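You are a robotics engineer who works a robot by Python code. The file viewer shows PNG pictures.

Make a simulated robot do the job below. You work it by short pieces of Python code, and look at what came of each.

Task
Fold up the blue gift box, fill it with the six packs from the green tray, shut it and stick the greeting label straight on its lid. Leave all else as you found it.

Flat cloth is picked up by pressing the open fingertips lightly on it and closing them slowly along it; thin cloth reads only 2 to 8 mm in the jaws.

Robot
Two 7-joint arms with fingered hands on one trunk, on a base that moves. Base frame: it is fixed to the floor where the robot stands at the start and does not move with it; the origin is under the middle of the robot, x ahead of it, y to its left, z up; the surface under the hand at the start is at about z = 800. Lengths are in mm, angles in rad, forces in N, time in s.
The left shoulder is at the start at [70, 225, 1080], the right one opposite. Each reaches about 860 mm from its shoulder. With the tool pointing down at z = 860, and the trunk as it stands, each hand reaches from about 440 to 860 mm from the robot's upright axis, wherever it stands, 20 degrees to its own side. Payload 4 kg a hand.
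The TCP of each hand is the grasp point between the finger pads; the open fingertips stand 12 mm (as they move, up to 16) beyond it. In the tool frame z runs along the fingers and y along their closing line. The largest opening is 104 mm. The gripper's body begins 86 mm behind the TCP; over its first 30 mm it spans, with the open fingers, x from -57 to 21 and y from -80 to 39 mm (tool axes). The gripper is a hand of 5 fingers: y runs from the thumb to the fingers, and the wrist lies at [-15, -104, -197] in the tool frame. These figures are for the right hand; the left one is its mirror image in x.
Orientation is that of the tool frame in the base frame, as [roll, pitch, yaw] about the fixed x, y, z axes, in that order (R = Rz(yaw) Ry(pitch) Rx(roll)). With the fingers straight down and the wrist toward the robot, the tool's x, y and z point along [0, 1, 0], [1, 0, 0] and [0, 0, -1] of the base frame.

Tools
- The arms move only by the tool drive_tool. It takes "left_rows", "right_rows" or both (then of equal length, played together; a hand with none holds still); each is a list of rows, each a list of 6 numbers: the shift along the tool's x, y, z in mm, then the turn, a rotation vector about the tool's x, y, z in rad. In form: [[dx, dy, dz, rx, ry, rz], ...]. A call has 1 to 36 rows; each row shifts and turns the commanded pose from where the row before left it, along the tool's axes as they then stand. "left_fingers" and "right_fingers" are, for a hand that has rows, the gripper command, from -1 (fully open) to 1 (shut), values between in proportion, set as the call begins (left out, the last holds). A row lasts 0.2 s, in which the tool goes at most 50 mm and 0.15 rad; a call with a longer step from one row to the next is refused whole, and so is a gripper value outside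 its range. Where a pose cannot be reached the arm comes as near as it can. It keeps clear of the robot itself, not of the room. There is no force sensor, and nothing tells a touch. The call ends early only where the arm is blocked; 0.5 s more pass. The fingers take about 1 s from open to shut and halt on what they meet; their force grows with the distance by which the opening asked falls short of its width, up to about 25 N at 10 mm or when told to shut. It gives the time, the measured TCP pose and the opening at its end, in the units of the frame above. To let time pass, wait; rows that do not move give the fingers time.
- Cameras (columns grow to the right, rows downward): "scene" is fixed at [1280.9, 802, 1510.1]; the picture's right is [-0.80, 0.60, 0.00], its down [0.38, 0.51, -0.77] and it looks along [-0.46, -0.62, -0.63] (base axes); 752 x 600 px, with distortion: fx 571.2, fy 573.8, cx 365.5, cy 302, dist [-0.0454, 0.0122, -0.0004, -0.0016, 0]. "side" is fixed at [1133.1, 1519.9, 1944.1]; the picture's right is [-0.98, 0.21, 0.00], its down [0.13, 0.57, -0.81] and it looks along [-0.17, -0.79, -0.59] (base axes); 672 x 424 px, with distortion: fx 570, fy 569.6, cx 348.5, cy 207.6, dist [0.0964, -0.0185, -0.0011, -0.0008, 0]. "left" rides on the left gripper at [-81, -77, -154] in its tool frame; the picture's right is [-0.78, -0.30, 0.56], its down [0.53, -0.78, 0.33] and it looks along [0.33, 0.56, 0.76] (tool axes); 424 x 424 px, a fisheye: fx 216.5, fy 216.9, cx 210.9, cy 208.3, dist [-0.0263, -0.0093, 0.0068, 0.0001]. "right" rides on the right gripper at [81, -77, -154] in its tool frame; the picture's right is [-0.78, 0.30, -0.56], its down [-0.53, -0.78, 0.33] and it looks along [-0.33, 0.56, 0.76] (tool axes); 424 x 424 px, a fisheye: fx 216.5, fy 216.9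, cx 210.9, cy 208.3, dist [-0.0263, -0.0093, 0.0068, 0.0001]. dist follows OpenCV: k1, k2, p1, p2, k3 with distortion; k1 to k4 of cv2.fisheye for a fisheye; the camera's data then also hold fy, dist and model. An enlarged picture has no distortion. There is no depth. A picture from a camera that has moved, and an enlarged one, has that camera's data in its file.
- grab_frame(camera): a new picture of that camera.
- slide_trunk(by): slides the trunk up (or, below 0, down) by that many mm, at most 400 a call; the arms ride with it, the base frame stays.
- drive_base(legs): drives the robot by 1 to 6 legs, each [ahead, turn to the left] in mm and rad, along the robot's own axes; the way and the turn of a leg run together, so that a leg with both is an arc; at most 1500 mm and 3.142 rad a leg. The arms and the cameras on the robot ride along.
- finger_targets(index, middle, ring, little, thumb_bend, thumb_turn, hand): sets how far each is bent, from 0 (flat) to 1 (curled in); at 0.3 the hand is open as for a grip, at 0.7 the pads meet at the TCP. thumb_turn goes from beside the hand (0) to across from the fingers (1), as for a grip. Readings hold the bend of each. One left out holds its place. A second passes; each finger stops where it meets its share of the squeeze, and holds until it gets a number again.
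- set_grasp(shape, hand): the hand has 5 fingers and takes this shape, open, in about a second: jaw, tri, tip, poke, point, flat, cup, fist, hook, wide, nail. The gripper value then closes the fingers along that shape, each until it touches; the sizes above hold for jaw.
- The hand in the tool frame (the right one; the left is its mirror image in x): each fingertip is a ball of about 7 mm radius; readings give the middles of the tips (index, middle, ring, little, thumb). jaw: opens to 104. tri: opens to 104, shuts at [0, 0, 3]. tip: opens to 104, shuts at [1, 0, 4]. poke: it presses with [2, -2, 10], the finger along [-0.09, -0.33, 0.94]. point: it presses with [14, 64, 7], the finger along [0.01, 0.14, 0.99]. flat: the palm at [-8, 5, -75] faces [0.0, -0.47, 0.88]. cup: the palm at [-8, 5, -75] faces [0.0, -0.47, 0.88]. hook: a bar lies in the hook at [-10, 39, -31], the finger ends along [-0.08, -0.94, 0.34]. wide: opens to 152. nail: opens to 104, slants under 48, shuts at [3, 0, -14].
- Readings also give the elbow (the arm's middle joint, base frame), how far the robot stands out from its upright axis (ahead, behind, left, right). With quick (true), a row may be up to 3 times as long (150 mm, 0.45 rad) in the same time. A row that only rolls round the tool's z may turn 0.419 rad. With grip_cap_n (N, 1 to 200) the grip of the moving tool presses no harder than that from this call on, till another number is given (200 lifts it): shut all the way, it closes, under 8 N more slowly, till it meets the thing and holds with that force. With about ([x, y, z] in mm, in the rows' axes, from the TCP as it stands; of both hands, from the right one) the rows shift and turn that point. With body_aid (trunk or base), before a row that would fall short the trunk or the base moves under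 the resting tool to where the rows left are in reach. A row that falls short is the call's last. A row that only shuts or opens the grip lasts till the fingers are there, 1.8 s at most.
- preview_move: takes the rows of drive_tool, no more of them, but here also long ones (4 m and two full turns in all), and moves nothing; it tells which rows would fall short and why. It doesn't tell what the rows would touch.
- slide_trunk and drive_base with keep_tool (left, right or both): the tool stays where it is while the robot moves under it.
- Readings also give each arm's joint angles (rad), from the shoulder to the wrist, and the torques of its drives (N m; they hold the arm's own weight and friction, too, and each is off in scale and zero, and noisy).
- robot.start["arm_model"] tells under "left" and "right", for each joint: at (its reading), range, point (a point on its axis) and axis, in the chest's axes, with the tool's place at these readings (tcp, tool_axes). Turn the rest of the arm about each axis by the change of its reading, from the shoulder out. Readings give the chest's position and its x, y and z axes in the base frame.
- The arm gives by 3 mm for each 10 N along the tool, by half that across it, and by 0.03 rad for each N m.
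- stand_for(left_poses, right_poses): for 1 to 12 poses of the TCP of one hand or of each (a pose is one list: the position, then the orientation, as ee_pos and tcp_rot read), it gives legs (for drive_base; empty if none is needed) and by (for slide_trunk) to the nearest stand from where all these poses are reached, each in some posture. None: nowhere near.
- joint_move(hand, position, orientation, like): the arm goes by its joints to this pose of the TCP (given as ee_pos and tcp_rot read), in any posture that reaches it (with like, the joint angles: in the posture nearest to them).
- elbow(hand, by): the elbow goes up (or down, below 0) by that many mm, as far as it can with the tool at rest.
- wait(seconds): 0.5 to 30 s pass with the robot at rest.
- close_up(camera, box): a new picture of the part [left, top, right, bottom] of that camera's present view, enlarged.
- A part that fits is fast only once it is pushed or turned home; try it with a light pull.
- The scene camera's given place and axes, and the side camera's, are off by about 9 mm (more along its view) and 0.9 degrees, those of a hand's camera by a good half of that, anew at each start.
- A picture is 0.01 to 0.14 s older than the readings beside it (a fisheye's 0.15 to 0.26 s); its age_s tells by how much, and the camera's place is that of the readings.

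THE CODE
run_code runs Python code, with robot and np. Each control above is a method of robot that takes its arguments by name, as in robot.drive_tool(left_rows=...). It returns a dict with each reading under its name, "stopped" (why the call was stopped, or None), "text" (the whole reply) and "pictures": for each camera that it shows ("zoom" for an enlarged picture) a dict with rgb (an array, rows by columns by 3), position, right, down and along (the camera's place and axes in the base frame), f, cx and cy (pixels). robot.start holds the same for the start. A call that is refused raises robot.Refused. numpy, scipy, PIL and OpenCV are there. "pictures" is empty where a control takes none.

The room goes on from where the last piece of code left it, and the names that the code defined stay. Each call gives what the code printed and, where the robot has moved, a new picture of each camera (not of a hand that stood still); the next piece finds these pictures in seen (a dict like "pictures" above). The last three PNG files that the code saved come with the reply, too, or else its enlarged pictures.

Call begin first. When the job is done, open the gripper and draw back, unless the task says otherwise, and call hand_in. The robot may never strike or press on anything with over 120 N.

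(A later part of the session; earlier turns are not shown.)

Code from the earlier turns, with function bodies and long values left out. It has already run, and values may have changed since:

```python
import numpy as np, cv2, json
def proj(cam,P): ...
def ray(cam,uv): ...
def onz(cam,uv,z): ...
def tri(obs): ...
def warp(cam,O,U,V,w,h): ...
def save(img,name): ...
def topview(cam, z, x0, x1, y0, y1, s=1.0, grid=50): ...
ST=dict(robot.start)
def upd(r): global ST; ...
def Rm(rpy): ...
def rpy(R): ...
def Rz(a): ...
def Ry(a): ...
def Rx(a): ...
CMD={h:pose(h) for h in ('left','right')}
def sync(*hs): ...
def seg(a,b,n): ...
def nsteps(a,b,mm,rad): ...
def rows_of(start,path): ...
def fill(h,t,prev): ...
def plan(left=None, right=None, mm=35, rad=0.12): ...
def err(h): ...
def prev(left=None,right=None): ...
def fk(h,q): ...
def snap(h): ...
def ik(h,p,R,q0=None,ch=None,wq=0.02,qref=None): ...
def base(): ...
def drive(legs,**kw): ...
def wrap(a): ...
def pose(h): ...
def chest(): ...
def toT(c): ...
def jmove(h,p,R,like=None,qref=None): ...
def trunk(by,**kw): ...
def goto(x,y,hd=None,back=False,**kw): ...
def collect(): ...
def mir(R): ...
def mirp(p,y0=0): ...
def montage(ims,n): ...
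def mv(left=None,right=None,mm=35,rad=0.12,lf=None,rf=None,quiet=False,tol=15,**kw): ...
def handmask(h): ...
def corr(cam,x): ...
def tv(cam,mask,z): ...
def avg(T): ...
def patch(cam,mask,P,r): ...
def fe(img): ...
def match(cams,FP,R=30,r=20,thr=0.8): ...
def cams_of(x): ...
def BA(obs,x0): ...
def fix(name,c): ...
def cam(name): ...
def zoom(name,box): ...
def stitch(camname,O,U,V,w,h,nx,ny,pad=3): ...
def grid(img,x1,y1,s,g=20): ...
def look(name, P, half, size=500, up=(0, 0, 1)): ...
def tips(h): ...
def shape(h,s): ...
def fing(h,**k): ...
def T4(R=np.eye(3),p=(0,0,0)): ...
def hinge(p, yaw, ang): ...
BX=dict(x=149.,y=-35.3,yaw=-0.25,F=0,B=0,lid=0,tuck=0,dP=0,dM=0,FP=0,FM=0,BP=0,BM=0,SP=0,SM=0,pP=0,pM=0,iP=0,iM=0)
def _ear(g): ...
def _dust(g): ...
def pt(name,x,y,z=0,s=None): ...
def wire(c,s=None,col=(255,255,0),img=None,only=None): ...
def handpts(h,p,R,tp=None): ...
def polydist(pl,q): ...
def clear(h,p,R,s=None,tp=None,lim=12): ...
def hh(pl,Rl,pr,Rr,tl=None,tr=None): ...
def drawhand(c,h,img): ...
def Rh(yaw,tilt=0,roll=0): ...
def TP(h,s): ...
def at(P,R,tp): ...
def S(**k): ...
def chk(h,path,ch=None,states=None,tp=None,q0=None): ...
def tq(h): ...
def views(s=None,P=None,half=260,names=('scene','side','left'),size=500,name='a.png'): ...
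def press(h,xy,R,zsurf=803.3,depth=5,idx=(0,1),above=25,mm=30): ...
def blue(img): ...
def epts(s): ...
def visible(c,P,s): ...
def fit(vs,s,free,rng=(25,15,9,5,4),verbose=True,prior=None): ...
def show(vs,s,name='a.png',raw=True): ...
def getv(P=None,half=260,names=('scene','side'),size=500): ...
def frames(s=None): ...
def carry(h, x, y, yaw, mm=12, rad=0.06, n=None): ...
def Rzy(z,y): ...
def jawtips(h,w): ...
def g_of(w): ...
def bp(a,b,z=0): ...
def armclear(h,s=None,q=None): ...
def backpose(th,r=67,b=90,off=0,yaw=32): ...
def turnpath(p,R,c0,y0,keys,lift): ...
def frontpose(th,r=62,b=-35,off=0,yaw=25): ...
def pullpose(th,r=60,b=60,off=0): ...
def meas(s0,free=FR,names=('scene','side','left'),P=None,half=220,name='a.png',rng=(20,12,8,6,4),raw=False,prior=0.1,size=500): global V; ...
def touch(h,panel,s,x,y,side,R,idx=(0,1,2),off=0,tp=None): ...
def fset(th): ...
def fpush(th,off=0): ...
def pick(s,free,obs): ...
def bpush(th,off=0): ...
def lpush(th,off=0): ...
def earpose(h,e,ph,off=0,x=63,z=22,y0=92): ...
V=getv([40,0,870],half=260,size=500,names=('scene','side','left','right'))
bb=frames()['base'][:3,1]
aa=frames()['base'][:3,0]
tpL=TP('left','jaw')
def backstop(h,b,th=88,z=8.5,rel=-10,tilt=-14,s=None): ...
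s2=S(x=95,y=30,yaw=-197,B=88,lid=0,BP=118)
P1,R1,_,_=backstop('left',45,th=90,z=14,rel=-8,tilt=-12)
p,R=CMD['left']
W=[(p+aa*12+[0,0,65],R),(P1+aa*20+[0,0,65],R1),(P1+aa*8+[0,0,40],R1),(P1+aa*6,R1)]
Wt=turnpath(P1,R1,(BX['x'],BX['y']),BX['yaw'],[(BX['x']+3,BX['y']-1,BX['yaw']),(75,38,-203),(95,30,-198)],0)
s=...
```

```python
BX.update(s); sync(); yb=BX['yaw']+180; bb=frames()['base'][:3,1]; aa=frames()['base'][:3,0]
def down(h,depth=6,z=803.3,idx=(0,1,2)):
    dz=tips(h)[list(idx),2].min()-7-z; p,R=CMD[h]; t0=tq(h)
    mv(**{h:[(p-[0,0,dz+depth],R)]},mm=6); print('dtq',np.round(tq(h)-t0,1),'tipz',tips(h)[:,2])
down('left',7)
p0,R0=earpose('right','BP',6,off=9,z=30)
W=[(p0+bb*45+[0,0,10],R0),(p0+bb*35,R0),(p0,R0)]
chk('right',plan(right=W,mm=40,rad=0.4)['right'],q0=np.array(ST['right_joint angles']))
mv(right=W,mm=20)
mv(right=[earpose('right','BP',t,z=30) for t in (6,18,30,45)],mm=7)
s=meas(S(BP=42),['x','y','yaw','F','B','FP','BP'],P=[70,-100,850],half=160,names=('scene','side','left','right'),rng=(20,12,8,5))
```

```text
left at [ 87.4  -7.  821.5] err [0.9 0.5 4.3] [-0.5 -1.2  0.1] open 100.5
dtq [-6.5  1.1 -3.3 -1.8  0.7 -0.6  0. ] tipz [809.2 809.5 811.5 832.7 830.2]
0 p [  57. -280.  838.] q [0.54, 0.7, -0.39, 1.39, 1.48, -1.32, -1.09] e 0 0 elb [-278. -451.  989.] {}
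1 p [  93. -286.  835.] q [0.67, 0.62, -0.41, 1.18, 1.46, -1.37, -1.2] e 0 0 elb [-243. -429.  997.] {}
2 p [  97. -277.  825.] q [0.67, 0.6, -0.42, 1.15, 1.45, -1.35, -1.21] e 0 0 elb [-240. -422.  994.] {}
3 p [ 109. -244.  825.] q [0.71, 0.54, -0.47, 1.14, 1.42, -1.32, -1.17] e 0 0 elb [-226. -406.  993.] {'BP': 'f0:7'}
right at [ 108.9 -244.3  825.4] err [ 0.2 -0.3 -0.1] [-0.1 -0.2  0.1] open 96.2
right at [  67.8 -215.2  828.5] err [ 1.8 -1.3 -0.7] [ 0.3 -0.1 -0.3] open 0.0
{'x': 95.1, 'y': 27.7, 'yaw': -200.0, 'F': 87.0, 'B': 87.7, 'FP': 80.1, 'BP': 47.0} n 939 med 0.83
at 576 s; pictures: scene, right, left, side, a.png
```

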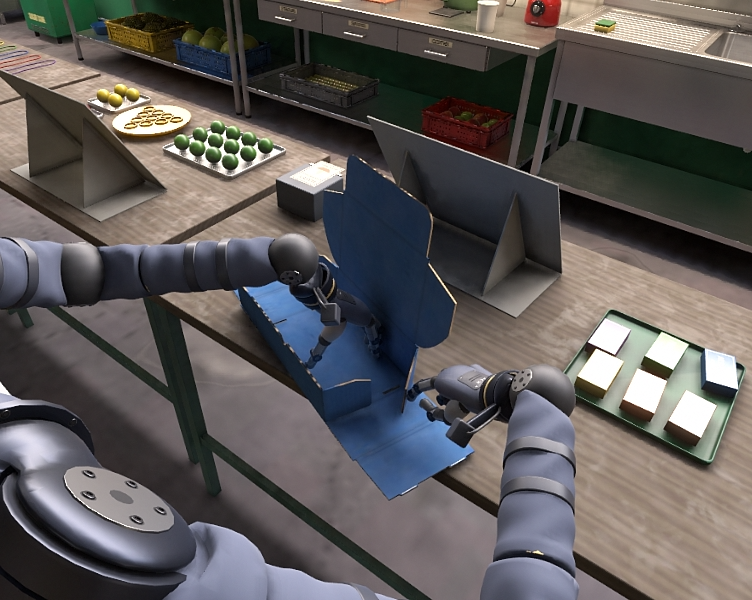

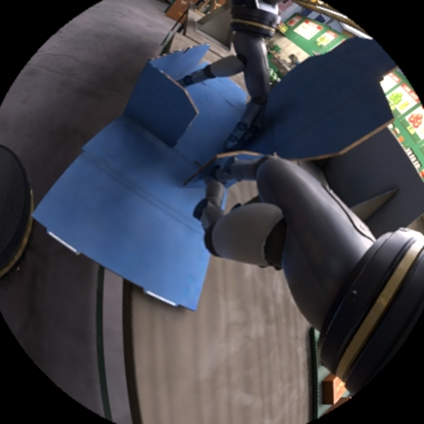

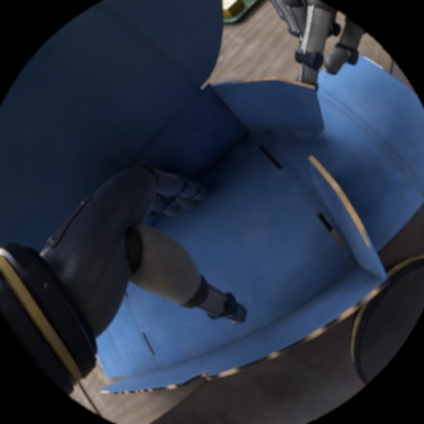

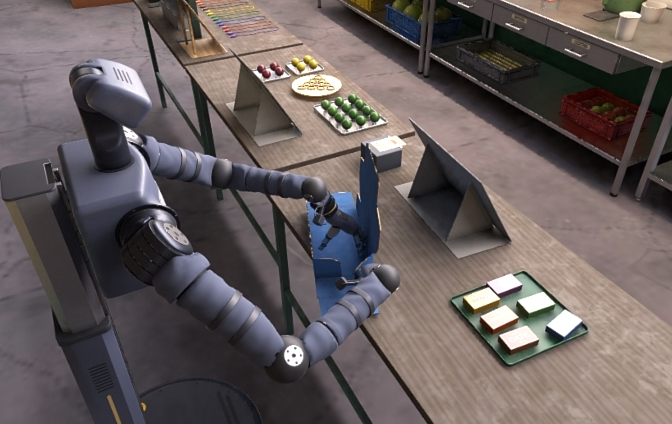

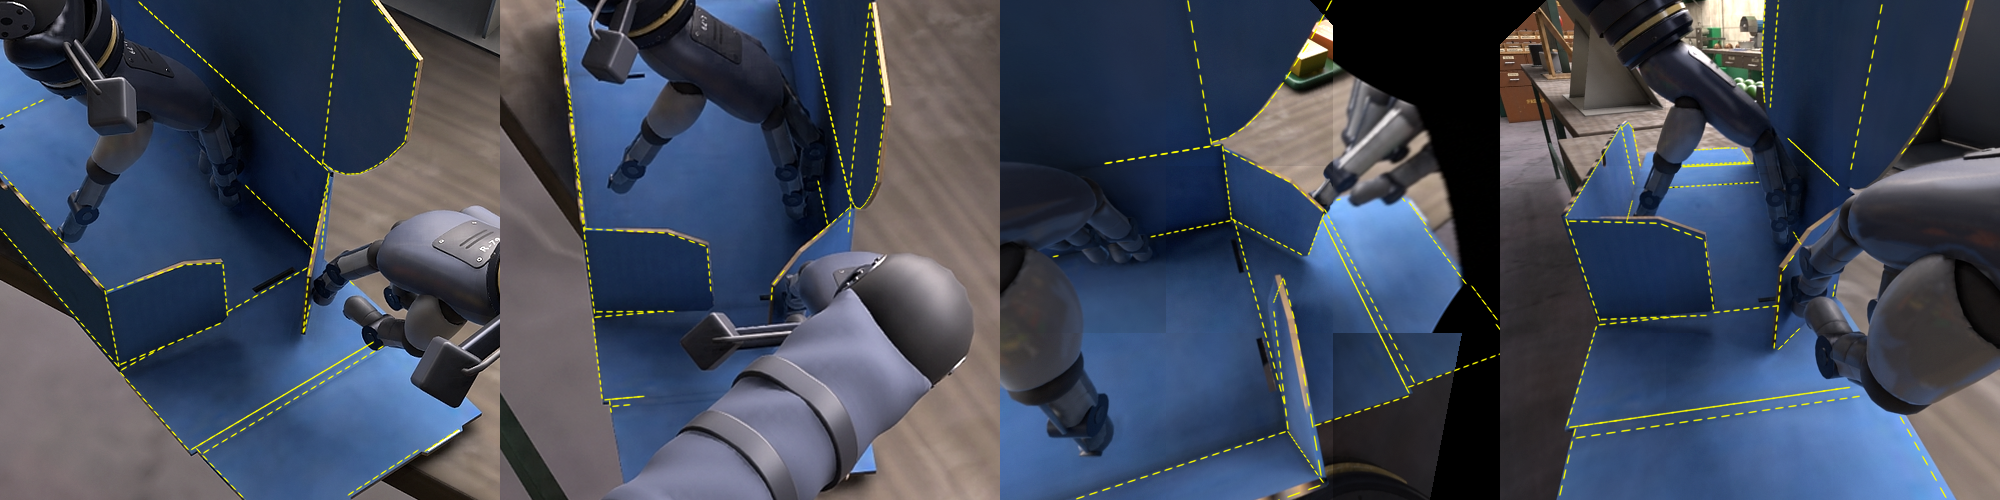

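```python
BX.update(x=93.5,y=28.5,yaw=-200,B=87.5)
print(clear('right',*earpose('right','BP',122,z=30),S(BP=122)),hh(*pose('left'),*earpose('right','BP',122,z=30)))
mv(right=[earpose('right','BP',t,z=30) for t in (60,75,90,105,122)],mm=8); robot.wait(seconds=1)
mv(right=[earpose('right','BP',t,z=30) for t in (105,90,75)]+[earpose('right','BP',72,off=25,z=30)],mm=9)
p,R=CMD['right']; mv(right=[(p+bb*50+aa*30+[0,0,40],R)],quiet=True)
s=meas(S(BP=85),['x','y','yaw','F','B','FP','BP','lid','SP'],P=[70,-80,850],half=160,names=('scene','side','left','right'),rng=(20,12,8,5))
```

```text
{'FP': 'th:7', 'BP': 'f0:-0', 'dP': 'palm:8'} (45, np.str_('palm'), np.str_('f0'))
right at [  57.6 -130.6  826.5] err [ 1.  -0.3 -2.4] [ 0.2 -0.1  0. ] open 96.1
right at [  51.  -210.7  827.2] err [ 1.  -0.6 -1.3] [-0.   0.1 -0.2] open 96.1
{'x': 95.9, 'y': 27.5, 'yaw': -200.5, 'F': 87.5, 'B': 86.4, 'FP': 80.8, 'BP': 84.5, 'lid': -0.5, 'SP': 2.9} n 952 med 0.72
at 584 s; pictures: scene, right, side, a.png
```

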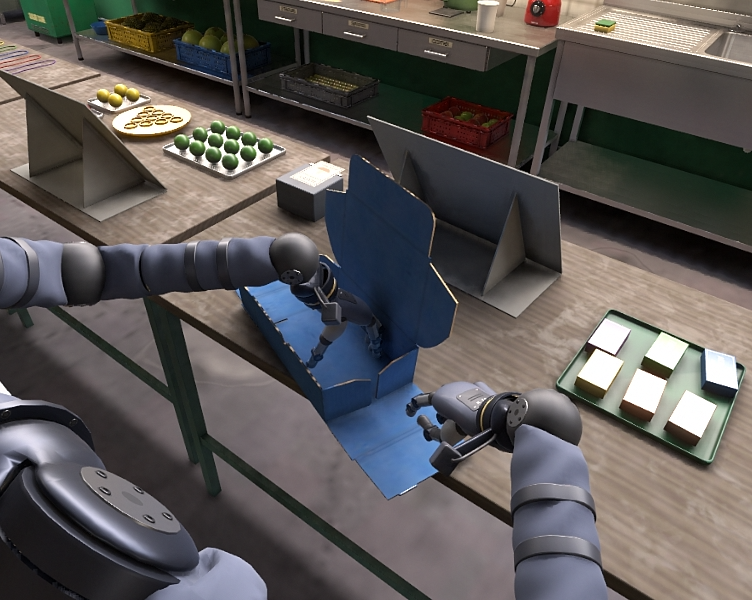

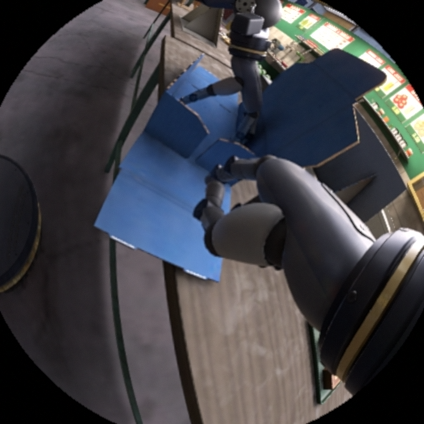

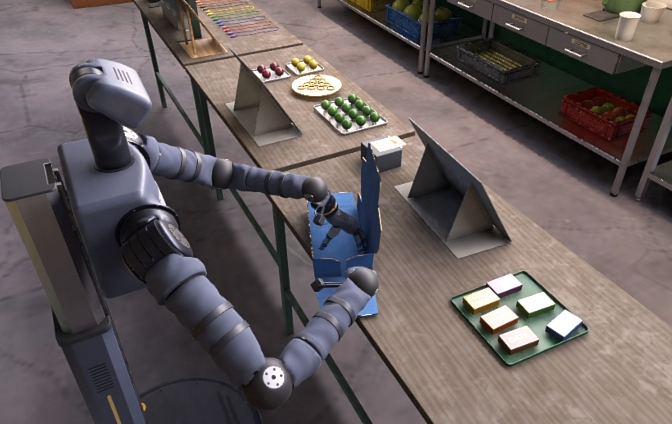

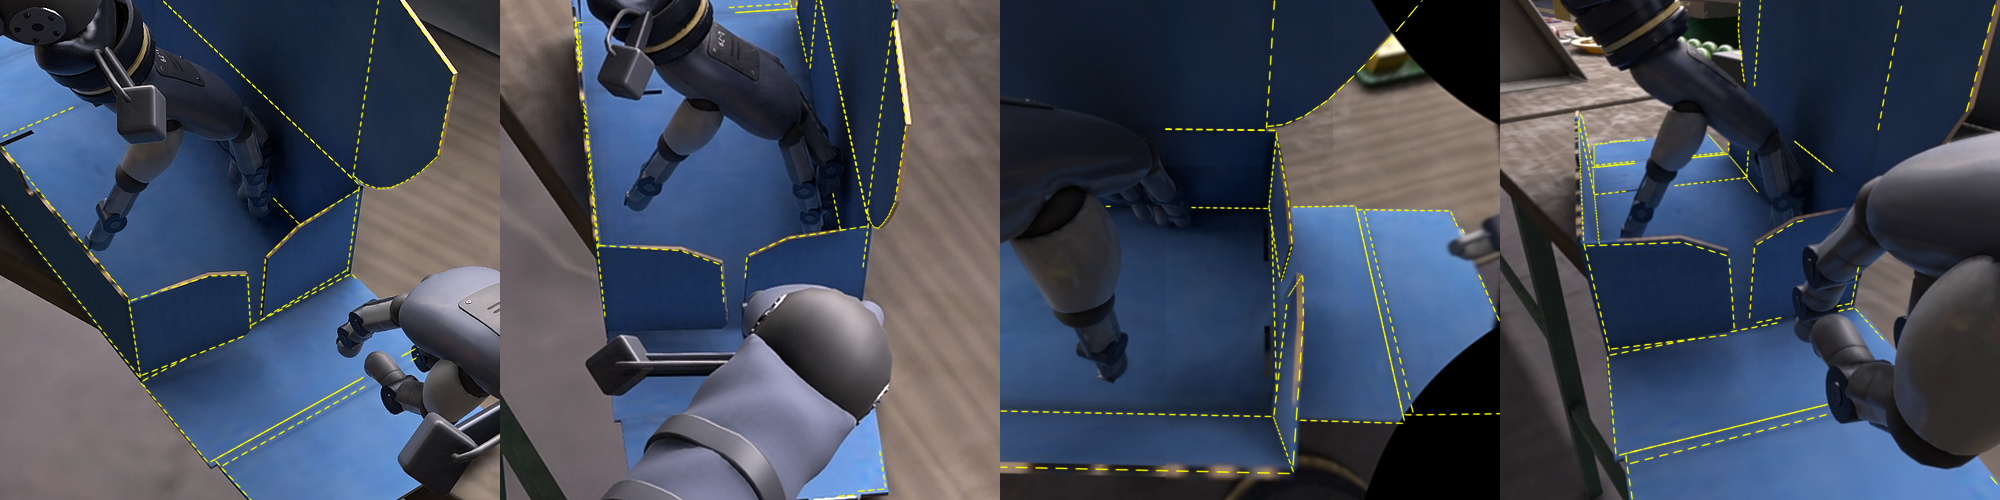

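```python
BX.update(x=95,y=28,yaw=-200.3,B=86.5,F=87.5,FP=81,BP=84.5,lid=-0.5,SP=2.5)
print(clear('left',*pose('left'),S(FP=132,BP=132),lim=20))
mv(right=[earpose('right','FP',81,off=12,z=28)],quiet=True)
mv(right=[earpose('right','FP',t,z=28) for t in (85,100,115,130)],mm=8); robot.wait(seconds=1)
mv(right=[earpose('right','FP',t,z=28) for t in (115,100,85)]+[earpose('right','FP',82,off=15,z=28)],mm=9,quiet=True)
mv(right=[earpose('right','BP',84,off=14,z=28)],mm=15,quiet=True)
mv(right=[earpose('right','BP',t,z=28) for t in (88,100,115,131)],mm=8); robot.wait(seconds=1)
mv(right=[earpose('right','BP',t,z=28) for t in (115,100,85)]+[earpose('right','BP',80,off=25,z=30)],mm=9,quiet=True)
p,R=CMD['right']; mv(right=[(p+bb*50+aa*40+[0,0,40],R)],quiet=True)
s=meas(S(BP=90,FP=90),['x','y','yaw','F','B','FP','BP','lid','SP'],P=[70,-80,850],half=160,names=('scene','side','left','right'),rng=(20,12,8,5))
```

```text
{'base': 'f1:-0', 'B': 'f3:1', 'lid': 'f3:8', 'table': 'f1:4'}
right at [  34.9 -109.6  825.8] err [ 2.2  0.8 -0.9] [ 0.2 -0.2 -0.2] open 96.1
right at [  66.2 -124.1  827.6] err [ 1.6 -0.2  0. ] [ 0.1 -0.  -0.1] open 96.2
{'x': 95.4, 'y': 28.4, 'yaw': -200.2, 'F': 86.8, 'B': 85.7, 'FP': 92.7, 'BP': 95.0, 'lid': 0.6, 'SP': 2.6} n 989 med 0.88
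at 601 s; pictures: scene, right, side, a.png
```

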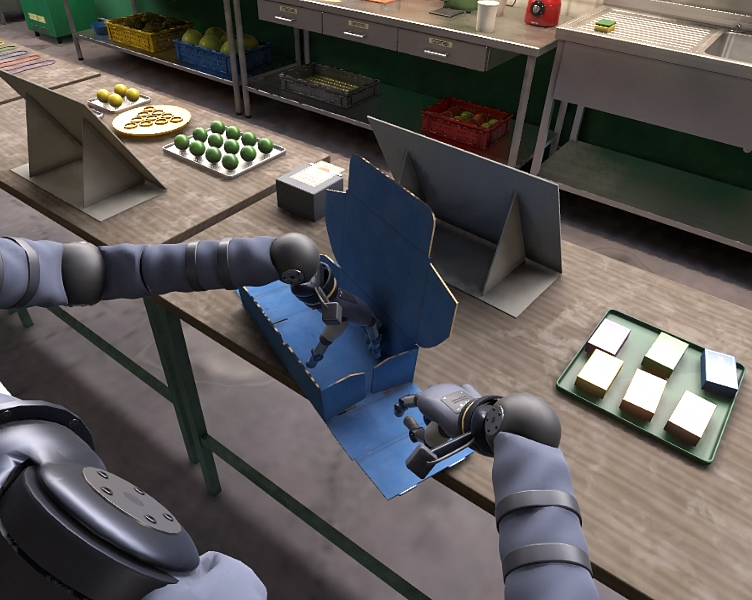

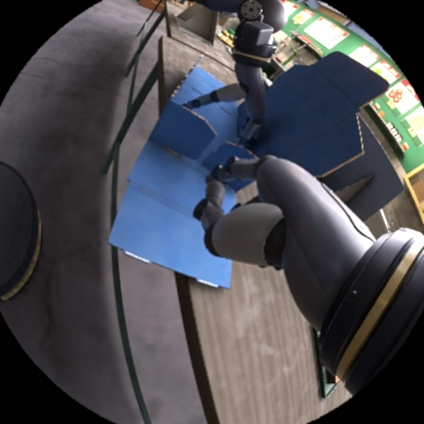

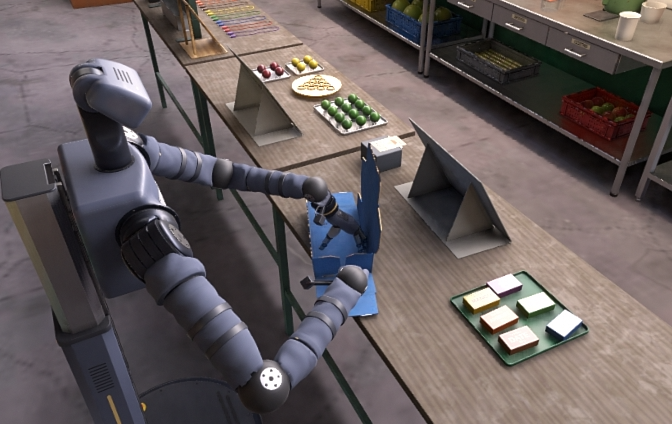

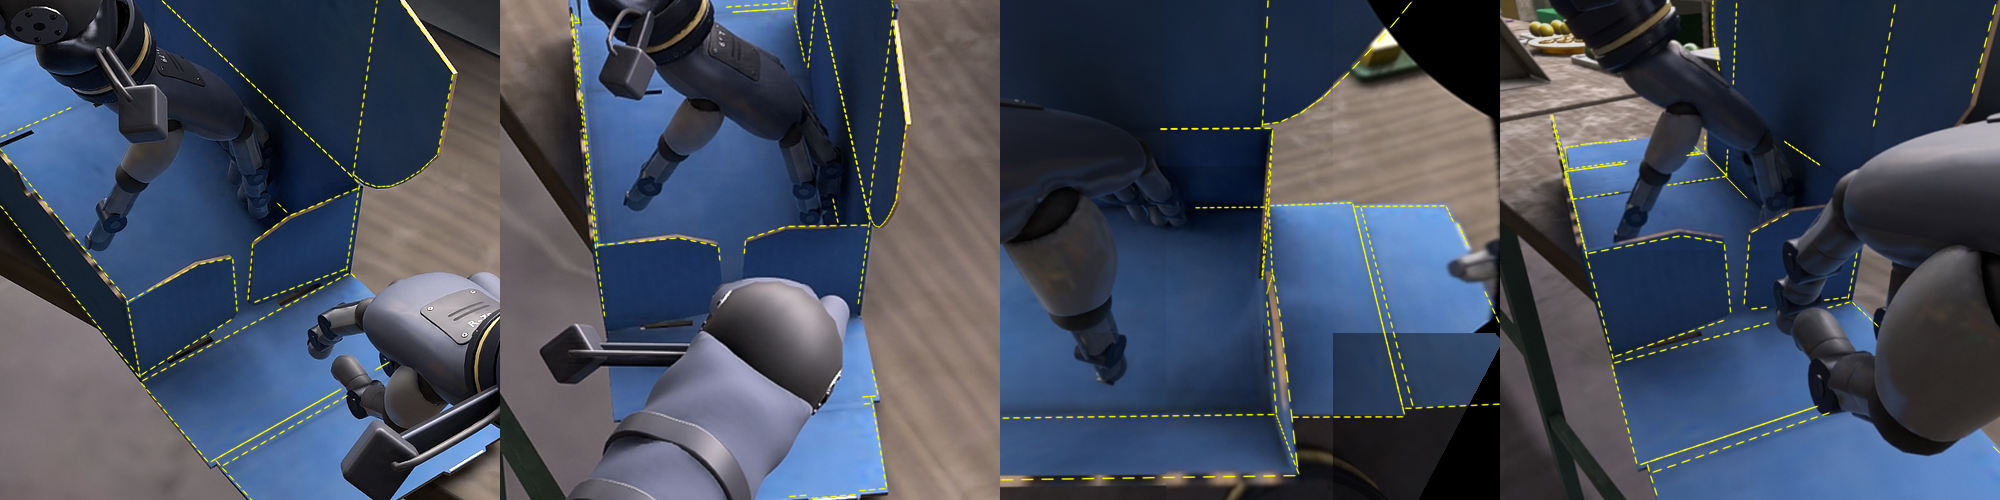

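```python
BX.update(s); BX.update(lid=0); bb=frames()['base'][:3,1]; aa=frames()['base'][:3,0]; yb=BX['yaw']+180
p,R=CMD['right']; mv(right=[([-20,-360,900],Rh(50,20))],quiet=True)
p,R=CMD['left']; mv(left=[(p+[0,0,12],R),(p+aa*8+[0,0,25],R),(p+aa*18+[0,0,75],R)],mm=15,quiet=True); shape('left','jaw')
Rl=Rh(-83+yb,0,3); P,_=at(bp(5,18,8.5),Rl,TP('left','jaw')[:2].mean(0))
mv(left=[(P+aa*8+[0,0,75],Rl),(P+[0,0,18],Rl)],mm=25); down('left',8)
shape('right','flat'); tpR=np.array(ST['right_fingertips'])
def sidepose(h,ph,off=0,r=60):
    g=1 if h=='right' else -1; n='P' if h=='right' else 'M'; yb=BX['yaw']+180
    R=Rh(yb+g*np.interp(ph,[0,25,60,90],[62,64,78,85]),np.interp(ph,[0,25,60,90],[56,52,38,28]))
    a=np.interp(ph,[0,20,60,90],[60,58,40,35])
    return touch(h,'S'+n,S(**{'S'+n:ph}),r,-a*g,-1,R,idx=(0,1,2),off=off,tp=tpR if h=='right' else tpL)
phs=[0,15,30,45,60,75,90]; print(pt('SP',60,-60),bp(60,188))
chk('right',[sidepose('right',t) for t in phs],None,[S(SP=t) for t in phs],tpR,q0=np.array(ST['right_joint angles'])); print(clear('left',*pose('left'),S(SP=90,pP=45,iP=45),lim=30))
```

```text
left at [ 95.1  73.4 831.5] err [-0.3  2.7 -0.5] [-0.2  0.2  0.1] open 101.6
left at [ 95.5  71.9 813.3] err [0.1 1.3 7.1] [-0.9 -0.1  0.3] open 100.6
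dtq [-5.3 -1.4 -3.  -1.9 -1.  -0.  -0.1] tipz [810.6 811.5 814.6 836.7 811.2]
[ -26.  -127.8  805.8] [ -25.8 -127.4  803. ]
0 p [ -62. -146.  700.] q [-0.19, -0.13, 0.37, 1.35, 1.79, -1.16, -2.08] e 0 0 elb [-472. -211.  875.] {'SP': 'f1:0', 'pP': 'f1:4', 'iP': 'f1:5'}
1 p [ -63. -151.  717.] q [-0.23, -0.09, 0.32, 1.47, 1.76, -1.11, -1.97] e 0 0 elb [-484. -224.  875.] {'SP': 'f1:0', 'pP': 'f1:7', 'iP': 'f1:10'}
2 p [ -61. -157.  735.] q [-0.25, 0.0, 0.24, 1.57, 1.72, -1.04, -1.82] e 0 0 elb [-490. -252.  876.] {'SP': 'f1:-0', 'pP': 'f0:7', 'iP': 'f0:11', 'table': 'f3:12'}
3 p [ -55. -165.  755.] q [-0.22, 0.18, 0.12, 1.66, 1.66, -0.99, -1.6] e 0 0 elb [-478. -308.  880.] {'SP': 'f1:-0', 'pP': 'f0:9', 'iP': 'f0:11'}
4 p [ -45. -169.  775.] q [-0.14, 0.35, -0.0, 1.7, 1.62, -0.97, -1.41] e 0 0 elb [-450. -361.  891.] {'SP': 'f1:0', 'pP': 'f1:11'}
5 p [ -38. -165.  791.] q [-0.06, 0.48, -0.13, 1.75, 1.57, -0.93, -1.25] e 0 0 elb [-424. -398.  906.] {'SP': 'f1:0', 'pP': 'f1:10'}
6 p [ -29. -159.  803.] q [0.05, 0.59, -0.26, 1.76, 1.53, -0.92, -1.11] e 0 0 elb [-391. -424.  924.] {'FP': 'f1:5', 'SP': 'f1:-0', 'pP': 'f1:9'}
{'base': 'th:-1', 'SM': 'th:20', 'table': 'th:3'}
at 611 s; pictures: scene, right, left, side
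```

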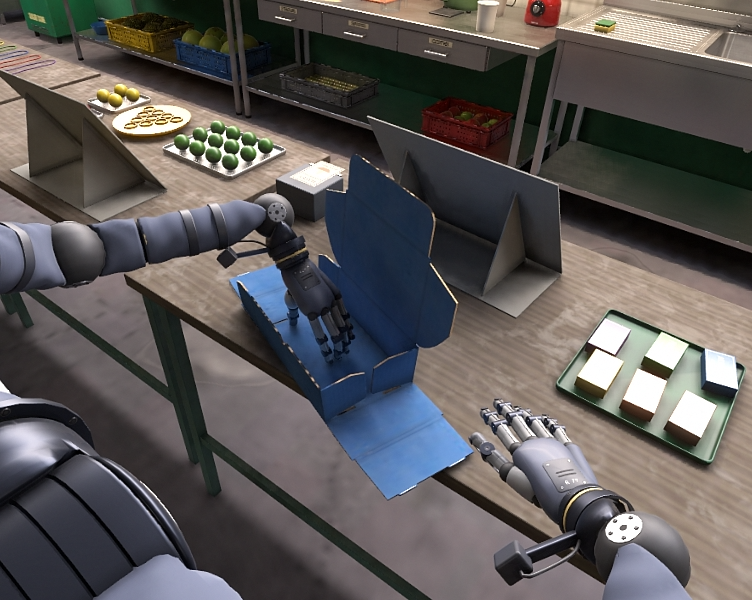

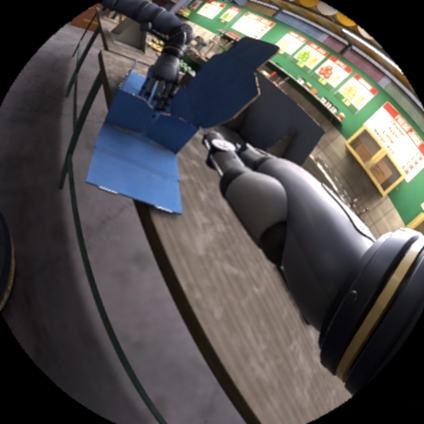

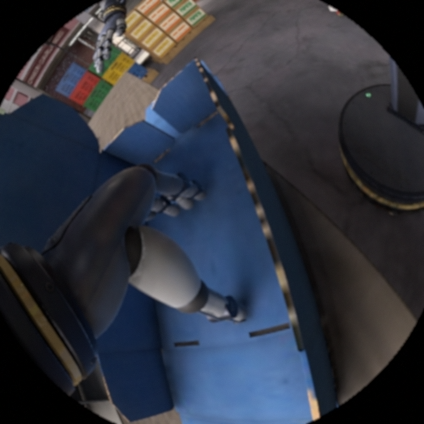

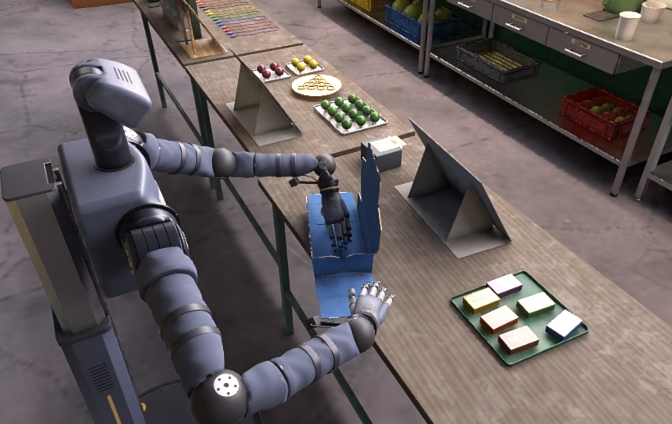

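```python
p0,R0=sidepose('right',0,off=15)
W=[at([-40,-330,860],Rh(40,25),tpR[1]),at([-60,-330,765],Rh(40,45),tpR[1]),(p0+[-20,-60,-10],R0),(p0,R0)]
chk('right',plan(right=W,mm=60,rad=0.4)['right'],q0=np.array(ST['right_joint angles']))
mv(right=W); print(ST['right_joint angles'])
mv(right=[sidepose('right',t) for t in (0,10,20,30,45,60)],mm=7)
s=meas(S(SP=58),['x','y','yaw','F','B','FP','BP','SP','iP'],P=[50,-80,860],half=180,names=('scene','side','left'),rng=(20,12,8,5))
```

```text
0 p [ -51. -366.  867.] q [-0.19, 0.65, 0.39, 1.86, 1.52, -1.21, -0.97] e 0 0 elb [-456. -452.  943.] {}
1 p [ -82. -372.  834.] q [-0.32, 0.54, 0.48, 1.88, 1.52, -1.17, -1.07] e 0 0 elb [-496. -424.  931.] {}
2 p [-113. -378.  802.] q [-0.42, 0.43, 0.54, 1.87, 1.54, -1.15, -1.2] e 0 0 elb [-530. -394.  923.] {}
3 p [-113. -372.  761.] q [-0.37, 0.31, 0.56, 1.7, 1.64, -1.18, -1.46] e 0 0 elb [-522. -359.  904.] {}
4 p [-114. -367.  721.] q [-0.3, 0.23, 0.6, 1.49, 1.72, -1.27, -1.7] e 0 0 elb [-503. -333.  890.] {}
5 p [-114. -361.  681.] q [-0.2, 0.19, 0.64, 1.21, 1.8, -1.37, -1.94] e 0 0 elb [-474. -322.  882.] {}
6 p [-103. -310.  679.] q [-0.2, 0.11, 0.59, 1.24, 1.81, -1.35, -1.99] e 0 0 elb [-474. -293.  876.] {}
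7 p [ -93. -258.  677.] q [-0.19, 0.03, 0.54, 1.24, 1.82, -1.32, -2.05] e 0 0 elb [-471. -266.  873.] {}
8 p [ -82. -206.  675.] q [-0.16, -0.05, 0.49, 1.21, 1.83, -1.31, -2.14] e 0 0 elb [-463. -240.  872.] {}
9 p [ -72. -176.  680.] q [-0.17, -0.09, 0.44, 1.25, 1.81, -1.25, -2.13] e 0 0 elb [-464. -225.  872.] {}
10 p [ -62. -146.  685.] q [-0.17, -0.13, 0.39, 1.28, 1.8, -1.18, -2.14] e 0 0 elb [-464. -212.  873.] {}
right at [ -62.1 -148.8  685.2] err [-0.2 -3.   0.2] [-0.1 -0.  -0.1] open 0.1
[-0.216, 0.211, -0.099, 1.274, 2.388, -0.869, -2.349]
right at [ -44.9 -168.7  774.6] err [ 0.1  0.  -0. ] [ 0.2 -0.1 -0.1] open 0.1
{'x': 95.9, 'y': 26.4, 'yaw': -200.0, 'F': 86.8, 'B': 87.1, 'FP': 96.9, 'BP': 96.6, 'SP': 52.8, 'iP': 29.3} n 909 med 0.67
at 625 s; pictures: scene, right, left, side, a.png
```

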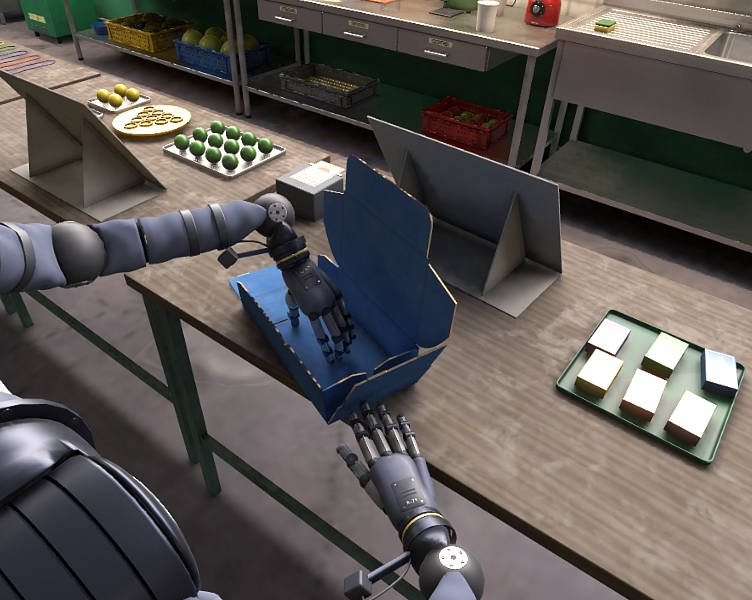

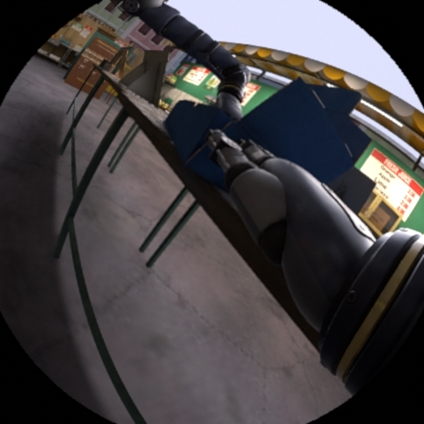

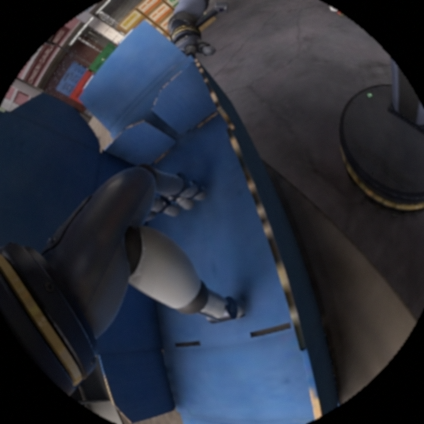

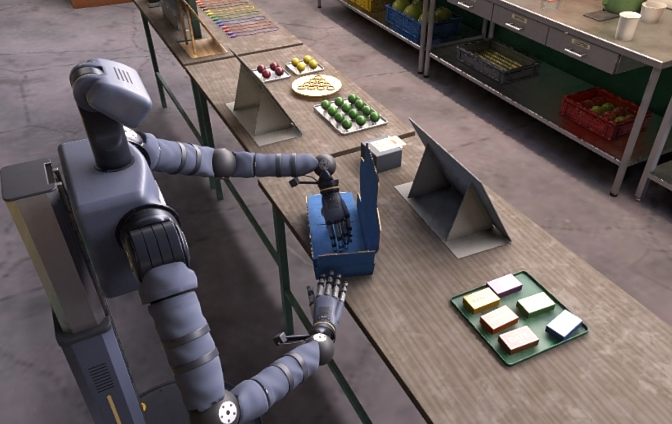

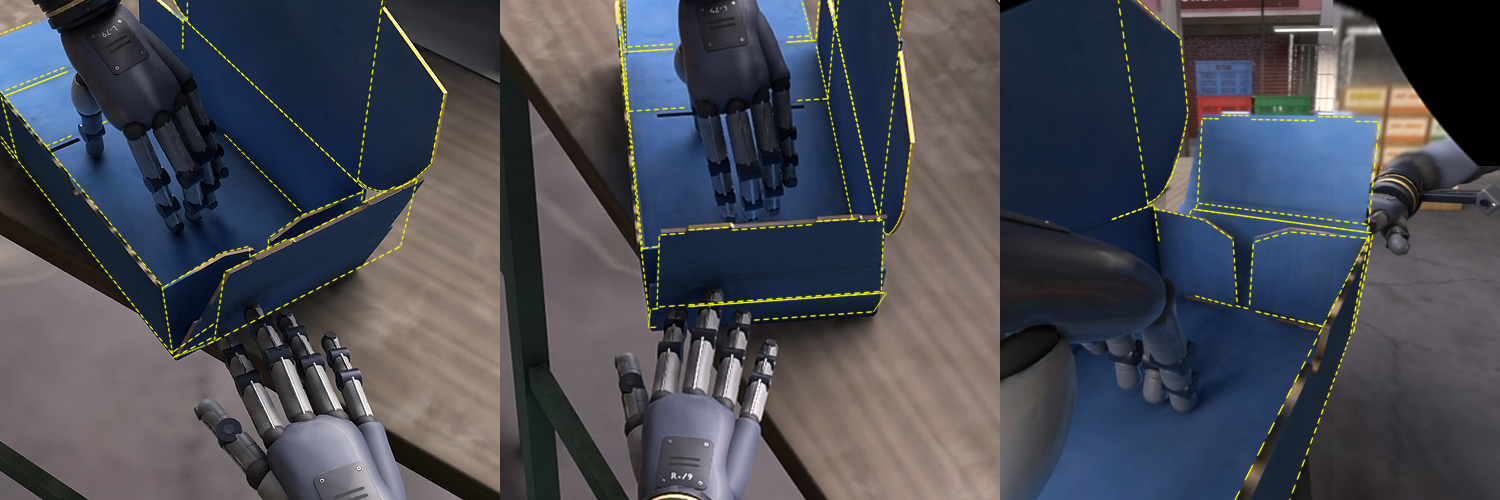

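```python
s=fit(V,S(SP=66),['x','y','yaw','SP'],rng=(12,8,5),prior=0.1)
mv(right=[sidepose('right',t,r=56) for t in (70,80,88)],mm=6)
s=meas(S(SP=89),['x','y','yaw','F','B','FP','BP','SP'],P=[50,-80,870],half=150,names=('scene','side','left'),rng=(12,8,5),raw=True); print(tips('right'))
```

```text
{'x': 95.6, 'y': 25.8, 'yaw': -200.0, 'SP': 66.2} n 905 med 0.67
right at [ -30.4 -161.7  795.8] err [-0.  -1.5 -1.9] [ 0.3  0.  -0.3] open 0.1
{'x': 95.2, 'y': 25.0, 'yaw': -199.9, 'F': 86.6, 'B': 87.4, 'FP': 97.7, 'BP': 97.4, 'SP': 89.6} n 694 med 0.85
[[  -9.6  -92.4  863.8]
 [  15.1  -91.2  862.9]
 [  31.3 -109.5  863.9]
 [  40.7 -141.6  863.8]
 [ -54.7 -119.7  865.2]]
at 631 s; pictures: scene, right, side, a.png
```

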